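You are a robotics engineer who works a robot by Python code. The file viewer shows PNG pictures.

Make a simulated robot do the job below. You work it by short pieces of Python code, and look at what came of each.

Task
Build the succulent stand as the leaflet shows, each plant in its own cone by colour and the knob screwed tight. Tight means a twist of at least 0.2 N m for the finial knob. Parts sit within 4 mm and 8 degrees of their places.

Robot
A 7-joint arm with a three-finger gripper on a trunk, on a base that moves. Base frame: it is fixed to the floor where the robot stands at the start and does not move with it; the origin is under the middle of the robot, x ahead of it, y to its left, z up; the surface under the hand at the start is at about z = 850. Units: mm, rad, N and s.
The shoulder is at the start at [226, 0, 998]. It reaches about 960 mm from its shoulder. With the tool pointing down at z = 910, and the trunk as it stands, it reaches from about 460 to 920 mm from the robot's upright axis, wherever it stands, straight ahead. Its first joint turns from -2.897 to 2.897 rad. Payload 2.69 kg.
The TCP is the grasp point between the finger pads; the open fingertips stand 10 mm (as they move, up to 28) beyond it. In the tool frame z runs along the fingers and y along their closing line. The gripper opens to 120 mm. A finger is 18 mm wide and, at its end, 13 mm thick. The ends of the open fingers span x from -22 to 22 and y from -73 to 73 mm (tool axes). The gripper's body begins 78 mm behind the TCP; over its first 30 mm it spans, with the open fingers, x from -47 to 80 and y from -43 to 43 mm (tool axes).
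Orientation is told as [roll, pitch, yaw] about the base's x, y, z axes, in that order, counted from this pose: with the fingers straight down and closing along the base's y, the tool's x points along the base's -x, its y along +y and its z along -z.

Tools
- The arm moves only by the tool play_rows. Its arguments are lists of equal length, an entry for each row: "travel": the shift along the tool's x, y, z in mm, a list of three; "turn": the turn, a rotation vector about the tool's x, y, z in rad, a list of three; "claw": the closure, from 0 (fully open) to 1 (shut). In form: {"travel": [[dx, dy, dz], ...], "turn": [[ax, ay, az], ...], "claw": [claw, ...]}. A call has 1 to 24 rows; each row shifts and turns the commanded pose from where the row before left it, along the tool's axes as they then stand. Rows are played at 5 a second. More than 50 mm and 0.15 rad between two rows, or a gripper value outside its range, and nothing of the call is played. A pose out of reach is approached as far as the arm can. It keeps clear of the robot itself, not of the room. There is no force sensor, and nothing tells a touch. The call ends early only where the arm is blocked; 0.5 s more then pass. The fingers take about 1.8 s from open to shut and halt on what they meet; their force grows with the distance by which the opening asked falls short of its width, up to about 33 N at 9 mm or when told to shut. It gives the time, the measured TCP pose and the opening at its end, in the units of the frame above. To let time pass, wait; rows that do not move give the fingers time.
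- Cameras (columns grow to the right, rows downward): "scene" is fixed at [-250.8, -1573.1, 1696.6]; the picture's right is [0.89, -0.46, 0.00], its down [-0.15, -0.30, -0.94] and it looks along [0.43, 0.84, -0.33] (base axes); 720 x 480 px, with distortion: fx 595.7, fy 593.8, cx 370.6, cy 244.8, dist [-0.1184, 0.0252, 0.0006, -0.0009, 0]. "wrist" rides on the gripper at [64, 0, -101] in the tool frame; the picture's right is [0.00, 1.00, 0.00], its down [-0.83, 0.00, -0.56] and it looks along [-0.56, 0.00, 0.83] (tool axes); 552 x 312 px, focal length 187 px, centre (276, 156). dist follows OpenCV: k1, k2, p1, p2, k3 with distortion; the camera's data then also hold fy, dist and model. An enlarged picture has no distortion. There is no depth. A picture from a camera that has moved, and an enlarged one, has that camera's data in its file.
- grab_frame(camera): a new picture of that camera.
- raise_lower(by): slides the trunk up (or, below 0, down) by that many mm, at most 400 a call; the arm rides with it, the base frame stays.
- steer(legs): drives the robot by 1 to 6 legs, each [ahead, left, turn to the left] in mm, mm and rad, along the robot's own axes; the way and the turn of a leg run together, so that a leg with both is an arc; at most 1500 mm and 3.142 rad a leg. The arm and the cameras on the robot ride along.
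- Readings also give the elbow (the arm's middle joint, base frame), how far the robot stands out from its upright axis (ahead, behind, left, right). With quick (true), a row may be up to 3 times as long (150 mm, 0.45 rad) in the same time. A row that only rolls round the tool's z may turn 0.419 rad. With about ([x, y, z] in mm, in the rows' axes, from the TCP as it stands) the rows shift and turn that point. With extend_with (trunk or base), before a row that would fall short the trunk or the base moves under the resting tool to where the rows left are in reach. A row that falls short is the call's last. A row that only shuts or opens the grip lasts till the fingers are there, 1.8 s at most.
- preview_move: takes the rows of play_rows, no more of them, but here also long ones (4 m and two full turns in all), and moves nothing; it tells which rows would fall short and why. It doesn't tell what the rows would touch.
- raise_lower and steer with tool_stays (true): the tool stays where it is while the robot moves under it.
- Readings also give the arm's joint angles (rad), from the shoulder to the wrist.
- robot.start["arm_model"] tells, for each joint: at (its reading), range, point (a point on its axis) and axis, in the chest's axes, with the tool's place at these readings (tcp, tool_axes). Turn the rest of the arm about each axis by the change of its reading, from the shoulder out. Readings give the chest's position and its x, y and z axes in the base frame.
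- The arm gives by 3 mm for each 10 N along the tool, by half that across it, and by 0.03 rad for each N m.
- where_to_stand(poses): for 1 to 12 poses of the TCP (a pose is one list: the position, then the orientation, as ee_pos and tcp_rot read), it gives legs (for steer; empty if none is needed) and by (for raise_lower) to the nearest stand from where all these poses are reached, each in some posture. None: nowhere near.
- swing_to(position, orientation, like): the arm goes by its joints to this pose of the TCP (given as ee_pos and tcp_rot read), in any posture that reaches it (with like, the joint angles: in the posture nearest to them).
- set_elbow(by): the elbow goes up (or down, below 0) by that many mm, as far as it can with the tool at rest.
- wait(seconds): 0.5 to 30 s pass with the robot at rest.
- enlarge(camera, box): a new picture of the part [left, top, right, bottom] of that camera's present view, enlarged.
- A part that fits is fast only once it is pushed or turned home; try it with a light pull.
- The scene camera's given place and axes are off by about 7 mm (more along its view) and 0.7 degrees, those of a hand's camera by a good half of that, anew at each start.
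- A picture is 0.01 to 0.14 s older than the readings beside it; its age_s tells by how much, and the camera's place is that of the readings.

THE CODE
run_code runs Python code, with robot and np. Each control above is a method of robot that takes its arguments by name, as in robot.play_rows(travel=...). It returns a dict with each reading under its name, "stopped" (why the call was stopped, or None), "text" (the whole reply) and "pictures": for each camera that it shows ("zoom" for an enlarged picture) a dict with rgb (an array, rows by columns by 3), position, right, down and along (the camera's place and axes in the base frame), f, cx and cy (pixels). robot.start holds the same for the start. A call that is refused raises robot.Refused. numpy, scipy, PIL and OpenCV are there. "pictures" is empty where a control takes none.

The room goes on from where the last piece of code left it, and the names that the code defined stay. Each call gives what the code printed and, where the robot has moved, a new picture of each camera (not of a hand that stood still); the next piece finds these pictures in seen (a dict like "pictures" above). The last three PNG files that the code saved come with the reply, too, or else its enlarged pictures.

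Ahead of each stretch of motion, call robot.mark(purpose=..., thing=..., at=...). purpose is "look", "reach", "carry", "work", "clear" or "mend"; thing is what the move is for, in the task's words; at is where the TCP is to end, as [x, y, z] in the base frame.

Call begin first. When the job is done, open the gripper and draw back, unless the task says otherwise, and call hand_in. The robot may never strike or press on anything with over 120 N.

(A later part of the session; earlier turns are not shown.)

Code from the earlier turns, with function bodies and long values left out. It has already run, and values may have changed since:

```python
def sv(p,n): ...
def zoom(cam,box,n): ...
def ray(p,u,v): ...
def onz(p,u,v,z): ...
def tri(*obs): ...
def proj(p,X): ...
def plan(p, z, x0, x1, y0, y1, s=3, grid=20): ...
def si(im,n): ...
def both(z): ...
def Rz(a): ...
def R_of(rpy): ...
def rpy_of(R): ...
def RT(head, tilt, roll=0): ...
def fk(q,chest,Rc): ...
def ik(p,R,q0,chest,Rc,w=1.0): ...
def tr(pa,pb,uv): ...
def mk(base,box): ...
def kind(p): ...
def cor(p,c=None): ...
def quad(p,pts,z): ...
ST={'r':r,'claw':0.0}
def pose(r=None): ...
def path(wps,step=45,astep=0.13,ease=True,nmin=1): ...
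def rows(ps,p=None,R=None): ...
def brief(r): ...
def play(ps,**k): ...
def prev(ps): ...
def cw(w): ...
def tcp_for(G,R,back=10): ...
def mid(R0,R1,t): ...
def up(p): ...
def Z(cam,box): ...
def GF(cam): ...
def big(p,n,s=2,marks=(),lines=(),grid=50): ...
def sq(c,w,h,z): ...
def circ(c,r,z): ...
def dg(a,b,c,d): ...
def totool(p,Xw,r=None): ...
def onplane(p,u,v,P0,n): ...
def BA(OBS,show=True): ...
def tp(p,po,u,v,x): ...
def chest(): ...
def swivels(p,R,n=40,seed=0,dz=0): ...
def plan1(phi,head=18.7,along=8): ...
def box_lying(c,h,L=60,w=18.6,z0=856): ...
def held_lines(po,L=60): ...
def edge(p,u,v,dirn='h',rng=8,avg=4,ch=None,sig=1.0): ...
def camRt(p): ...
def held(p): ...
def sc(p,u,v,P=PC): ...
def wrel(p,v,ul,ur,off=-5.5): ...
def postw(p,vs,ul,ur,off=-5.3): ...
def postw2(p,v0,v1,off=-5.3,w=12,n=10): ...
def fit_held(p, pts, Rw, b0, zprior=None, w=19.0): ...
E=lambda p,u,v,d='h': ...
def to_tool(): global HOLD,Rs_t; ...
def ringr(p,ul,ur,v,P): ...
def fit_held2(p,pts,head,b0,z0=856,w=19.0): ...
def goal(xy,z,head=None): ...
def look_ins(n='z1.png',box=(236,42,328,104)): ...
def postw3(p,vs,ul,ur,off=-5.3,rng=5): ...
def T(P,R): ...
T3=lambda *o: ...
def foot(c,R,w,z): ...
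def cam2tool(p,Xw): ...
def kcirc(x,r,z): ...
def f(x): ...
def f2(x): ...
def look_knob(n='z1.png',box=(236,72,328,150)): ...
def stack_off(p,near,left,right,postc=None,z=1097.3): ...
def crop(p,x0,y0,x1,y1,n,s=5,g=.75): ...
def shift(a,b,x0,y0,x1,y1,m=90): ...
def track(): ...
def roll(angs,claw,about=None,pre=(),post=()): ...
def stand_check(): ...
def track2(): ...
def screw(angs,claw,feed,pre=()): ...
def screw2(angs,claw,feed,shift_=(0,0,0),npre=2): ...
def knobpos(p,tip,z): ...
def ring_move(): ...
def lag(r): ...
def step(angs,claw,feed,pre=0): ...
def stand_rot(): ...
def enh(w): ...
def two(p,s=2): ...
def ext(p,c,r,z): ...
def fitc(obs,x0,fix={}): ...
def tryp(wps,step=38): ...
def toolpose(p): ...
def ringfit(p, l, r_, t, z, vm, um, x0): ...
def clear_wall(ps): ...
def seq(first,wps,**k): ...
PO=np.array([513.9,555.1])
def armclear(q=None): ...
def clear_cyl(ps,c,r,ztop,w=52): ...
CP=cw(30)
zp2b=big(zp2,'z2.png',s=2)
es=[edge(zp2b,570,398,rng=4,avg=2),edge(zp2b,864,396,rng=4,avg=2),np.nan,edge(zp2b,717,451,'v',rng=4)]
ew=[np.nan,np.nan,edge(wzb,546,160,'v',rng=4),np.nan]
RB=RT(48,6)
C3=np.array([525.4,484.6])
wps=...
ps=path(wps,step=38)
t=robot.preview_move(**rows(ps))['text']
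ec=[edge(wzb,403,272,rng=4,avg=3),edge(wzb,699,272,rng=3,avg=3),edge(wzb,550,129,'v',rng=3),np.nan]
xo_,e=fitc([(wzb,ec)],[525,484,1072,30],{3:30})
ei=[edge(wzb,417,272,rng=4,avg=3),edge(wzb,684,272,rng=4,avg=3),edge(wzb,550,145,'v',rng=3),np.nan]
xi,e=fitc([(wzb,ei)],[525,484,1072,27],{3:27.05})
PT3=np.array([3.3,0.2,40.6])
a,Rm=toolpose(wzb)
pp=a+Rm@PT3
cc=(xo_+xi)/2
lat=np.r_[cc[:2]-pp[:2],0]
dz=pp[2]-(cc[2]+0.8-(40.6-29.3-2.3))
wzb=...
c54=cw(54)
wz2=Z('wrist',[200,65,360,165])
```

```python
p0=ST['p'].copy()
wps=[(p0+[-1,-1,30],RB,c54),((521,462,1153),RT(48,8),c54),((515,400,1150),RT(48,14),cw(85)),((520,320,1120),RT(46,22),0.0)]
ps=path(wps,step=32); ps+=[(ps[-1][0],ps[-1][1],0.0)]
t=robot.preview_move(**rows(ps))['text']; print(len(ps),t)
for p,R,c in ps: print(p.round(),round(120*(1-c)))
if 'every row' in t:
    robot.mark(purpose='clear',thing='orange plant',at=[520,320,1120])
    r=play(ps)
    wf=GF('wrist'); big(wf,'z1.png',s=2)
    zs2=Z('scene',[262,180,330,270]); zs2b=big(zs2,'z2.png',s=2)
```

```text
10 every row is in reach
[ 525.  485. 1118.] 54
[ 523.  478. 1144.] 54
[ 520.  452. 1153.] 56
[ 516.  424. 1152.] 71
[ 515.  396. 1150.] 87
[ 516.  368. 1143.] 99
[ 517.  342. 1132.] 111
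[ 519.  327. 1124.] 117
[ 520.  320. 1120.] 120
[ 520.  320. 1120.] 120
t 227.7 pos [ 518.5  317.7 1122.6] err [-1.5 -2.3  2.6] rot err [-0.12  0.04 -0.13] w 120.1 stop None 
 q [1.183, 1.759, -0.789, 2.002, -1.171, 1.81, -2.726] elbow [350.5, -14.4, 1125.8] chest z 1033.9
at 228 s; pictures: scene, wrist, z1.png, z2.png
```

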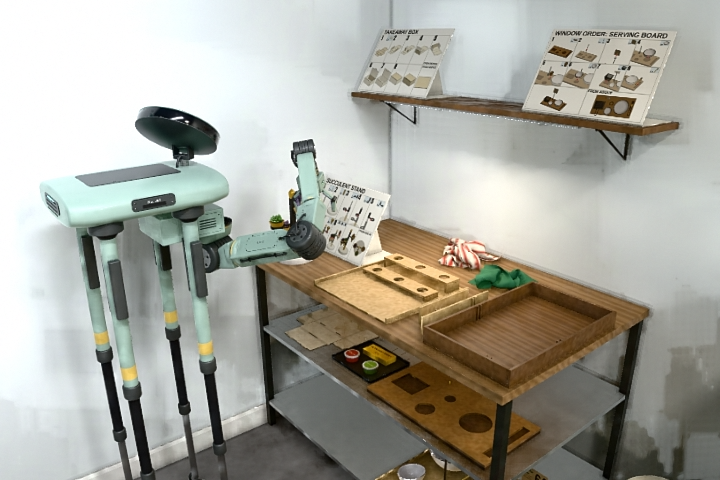

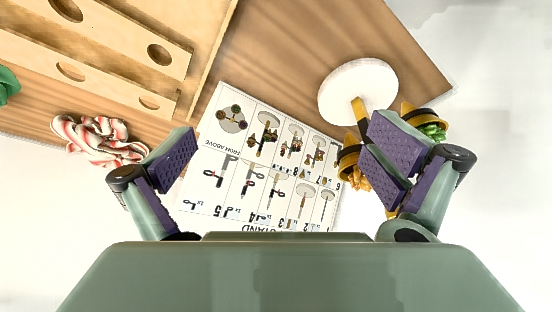

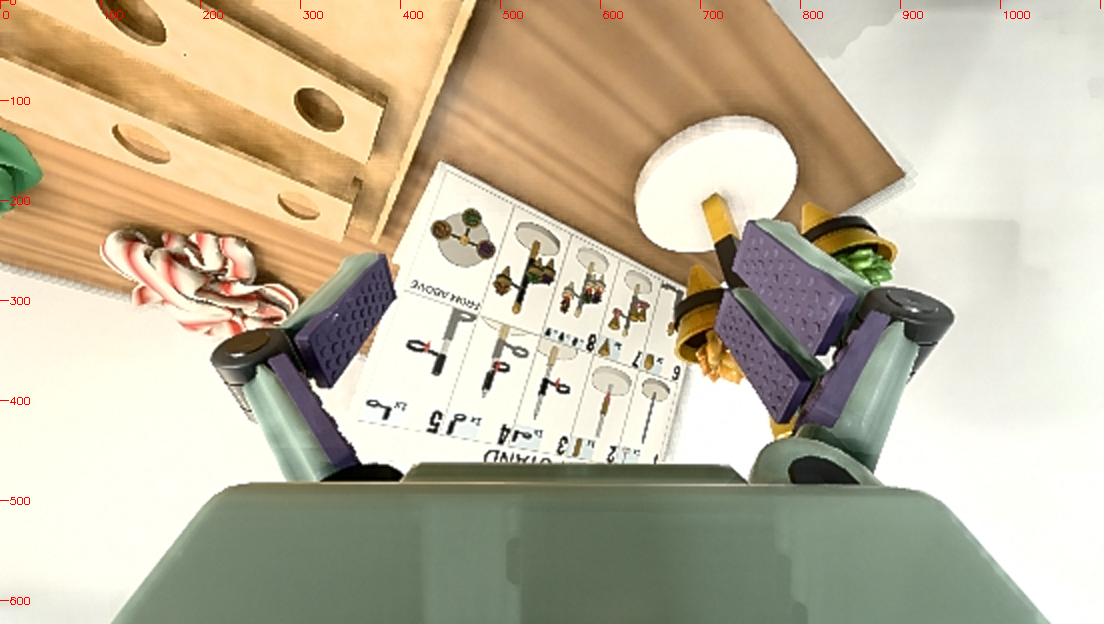

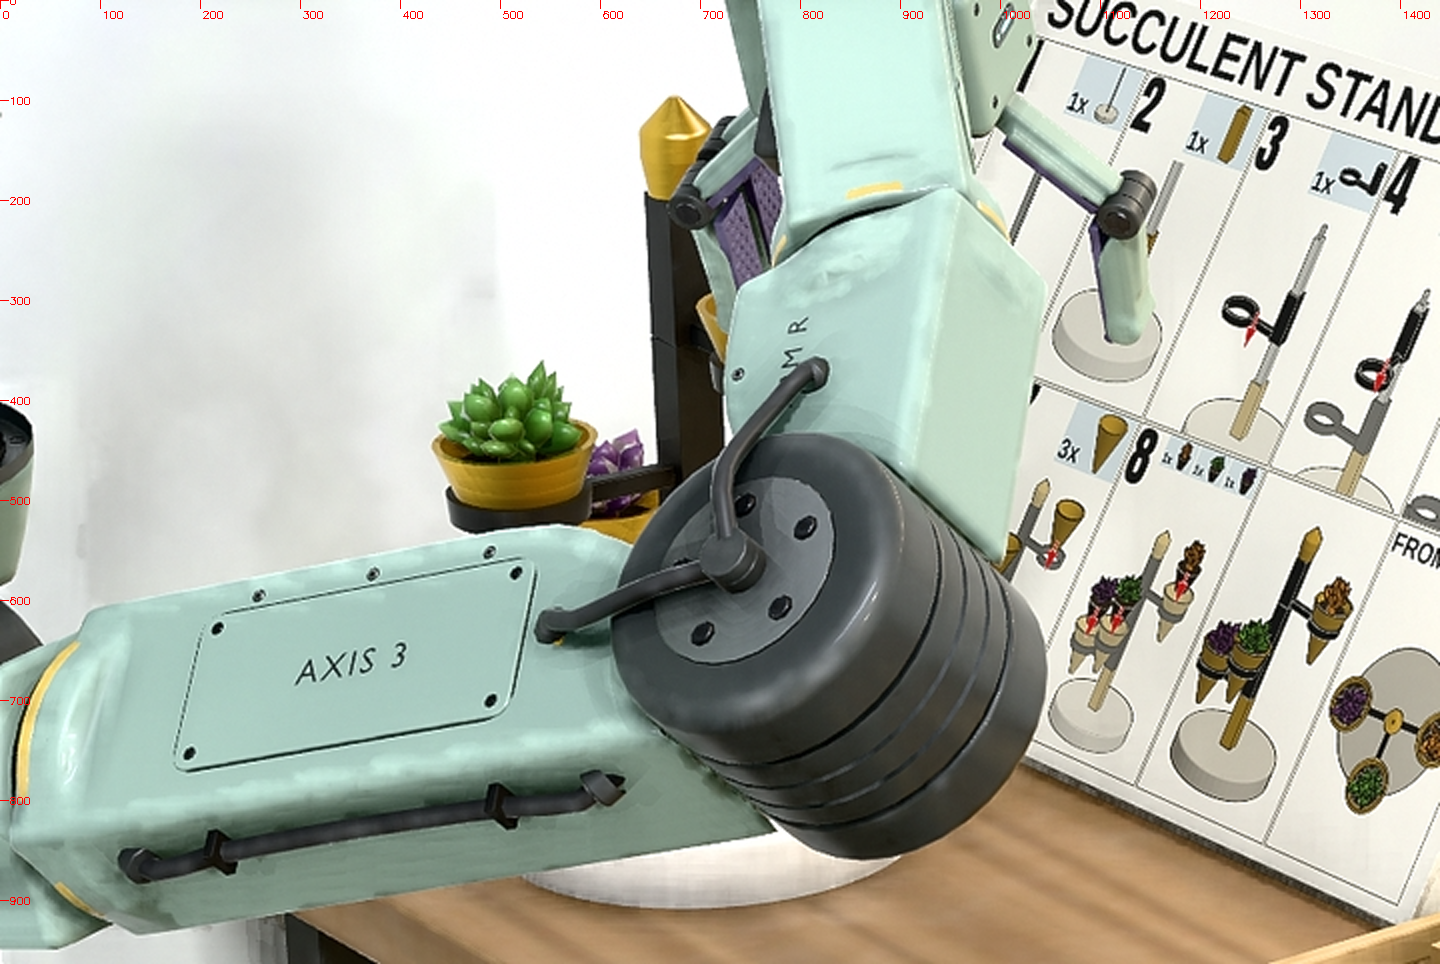

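```python
wz=Z('wrist',[315,95,465,215])
big(wz,'z1.png',s=2)
big(wz,'z2.png',s=2,lines=[circ([525,484.5],30,1071.8),circ([525,484.5],4,1001.8),circ([442.5,543.3],30,1016.8),circ([442.5,543.3],4,946.8)],marks=[[525,484.5,1100]])
```

```text
at 228 s; pictures: z1.png, z2.png
```

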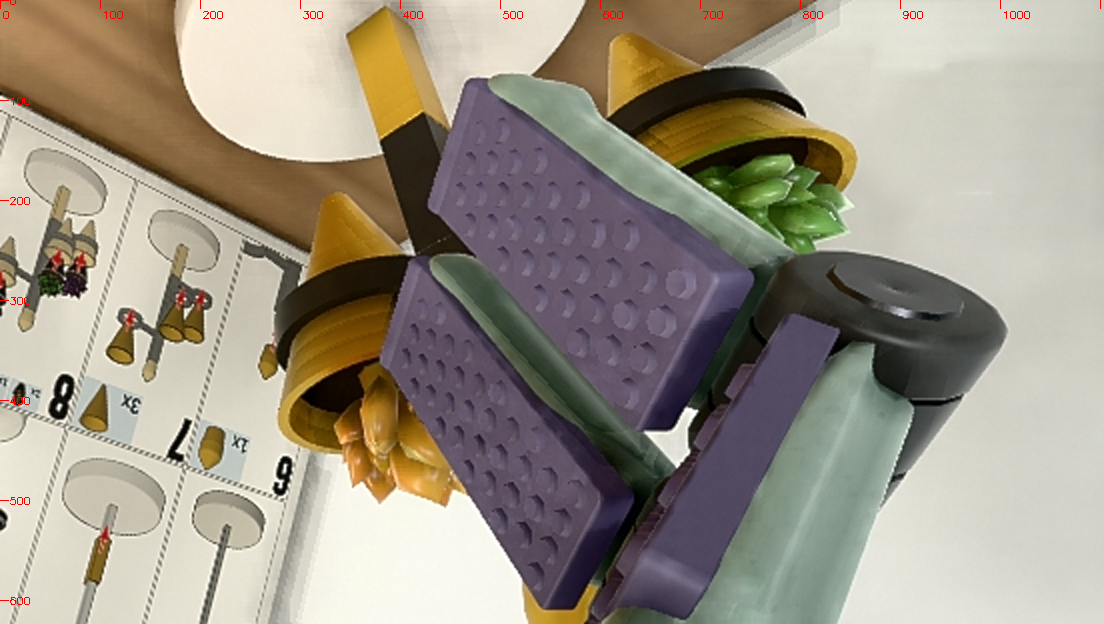

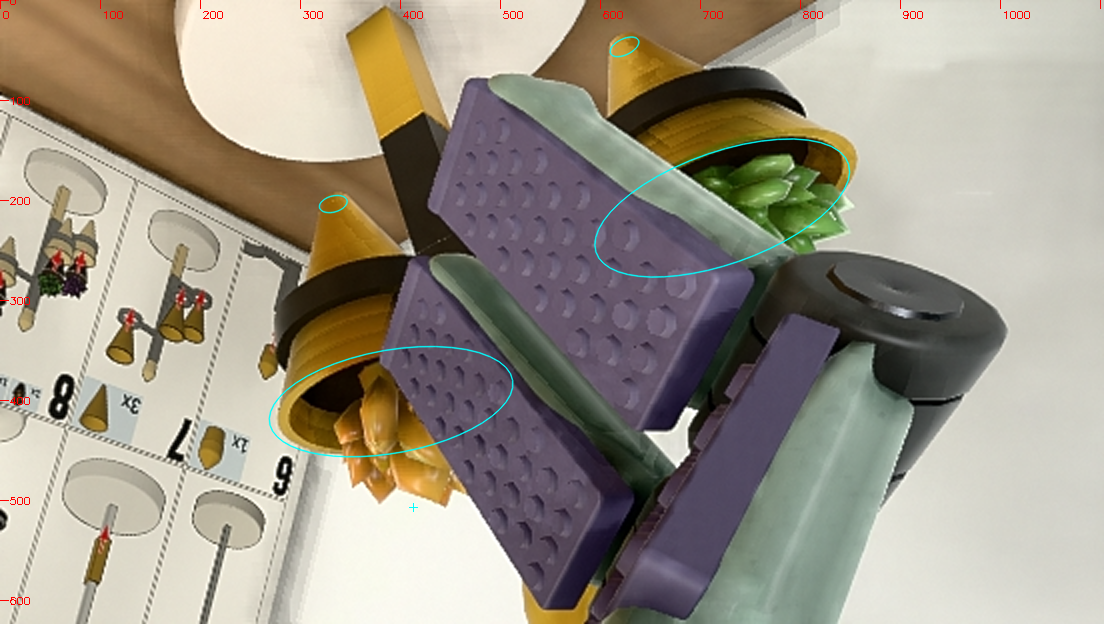

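Request:
hand_in()

```text
Handed in.
```

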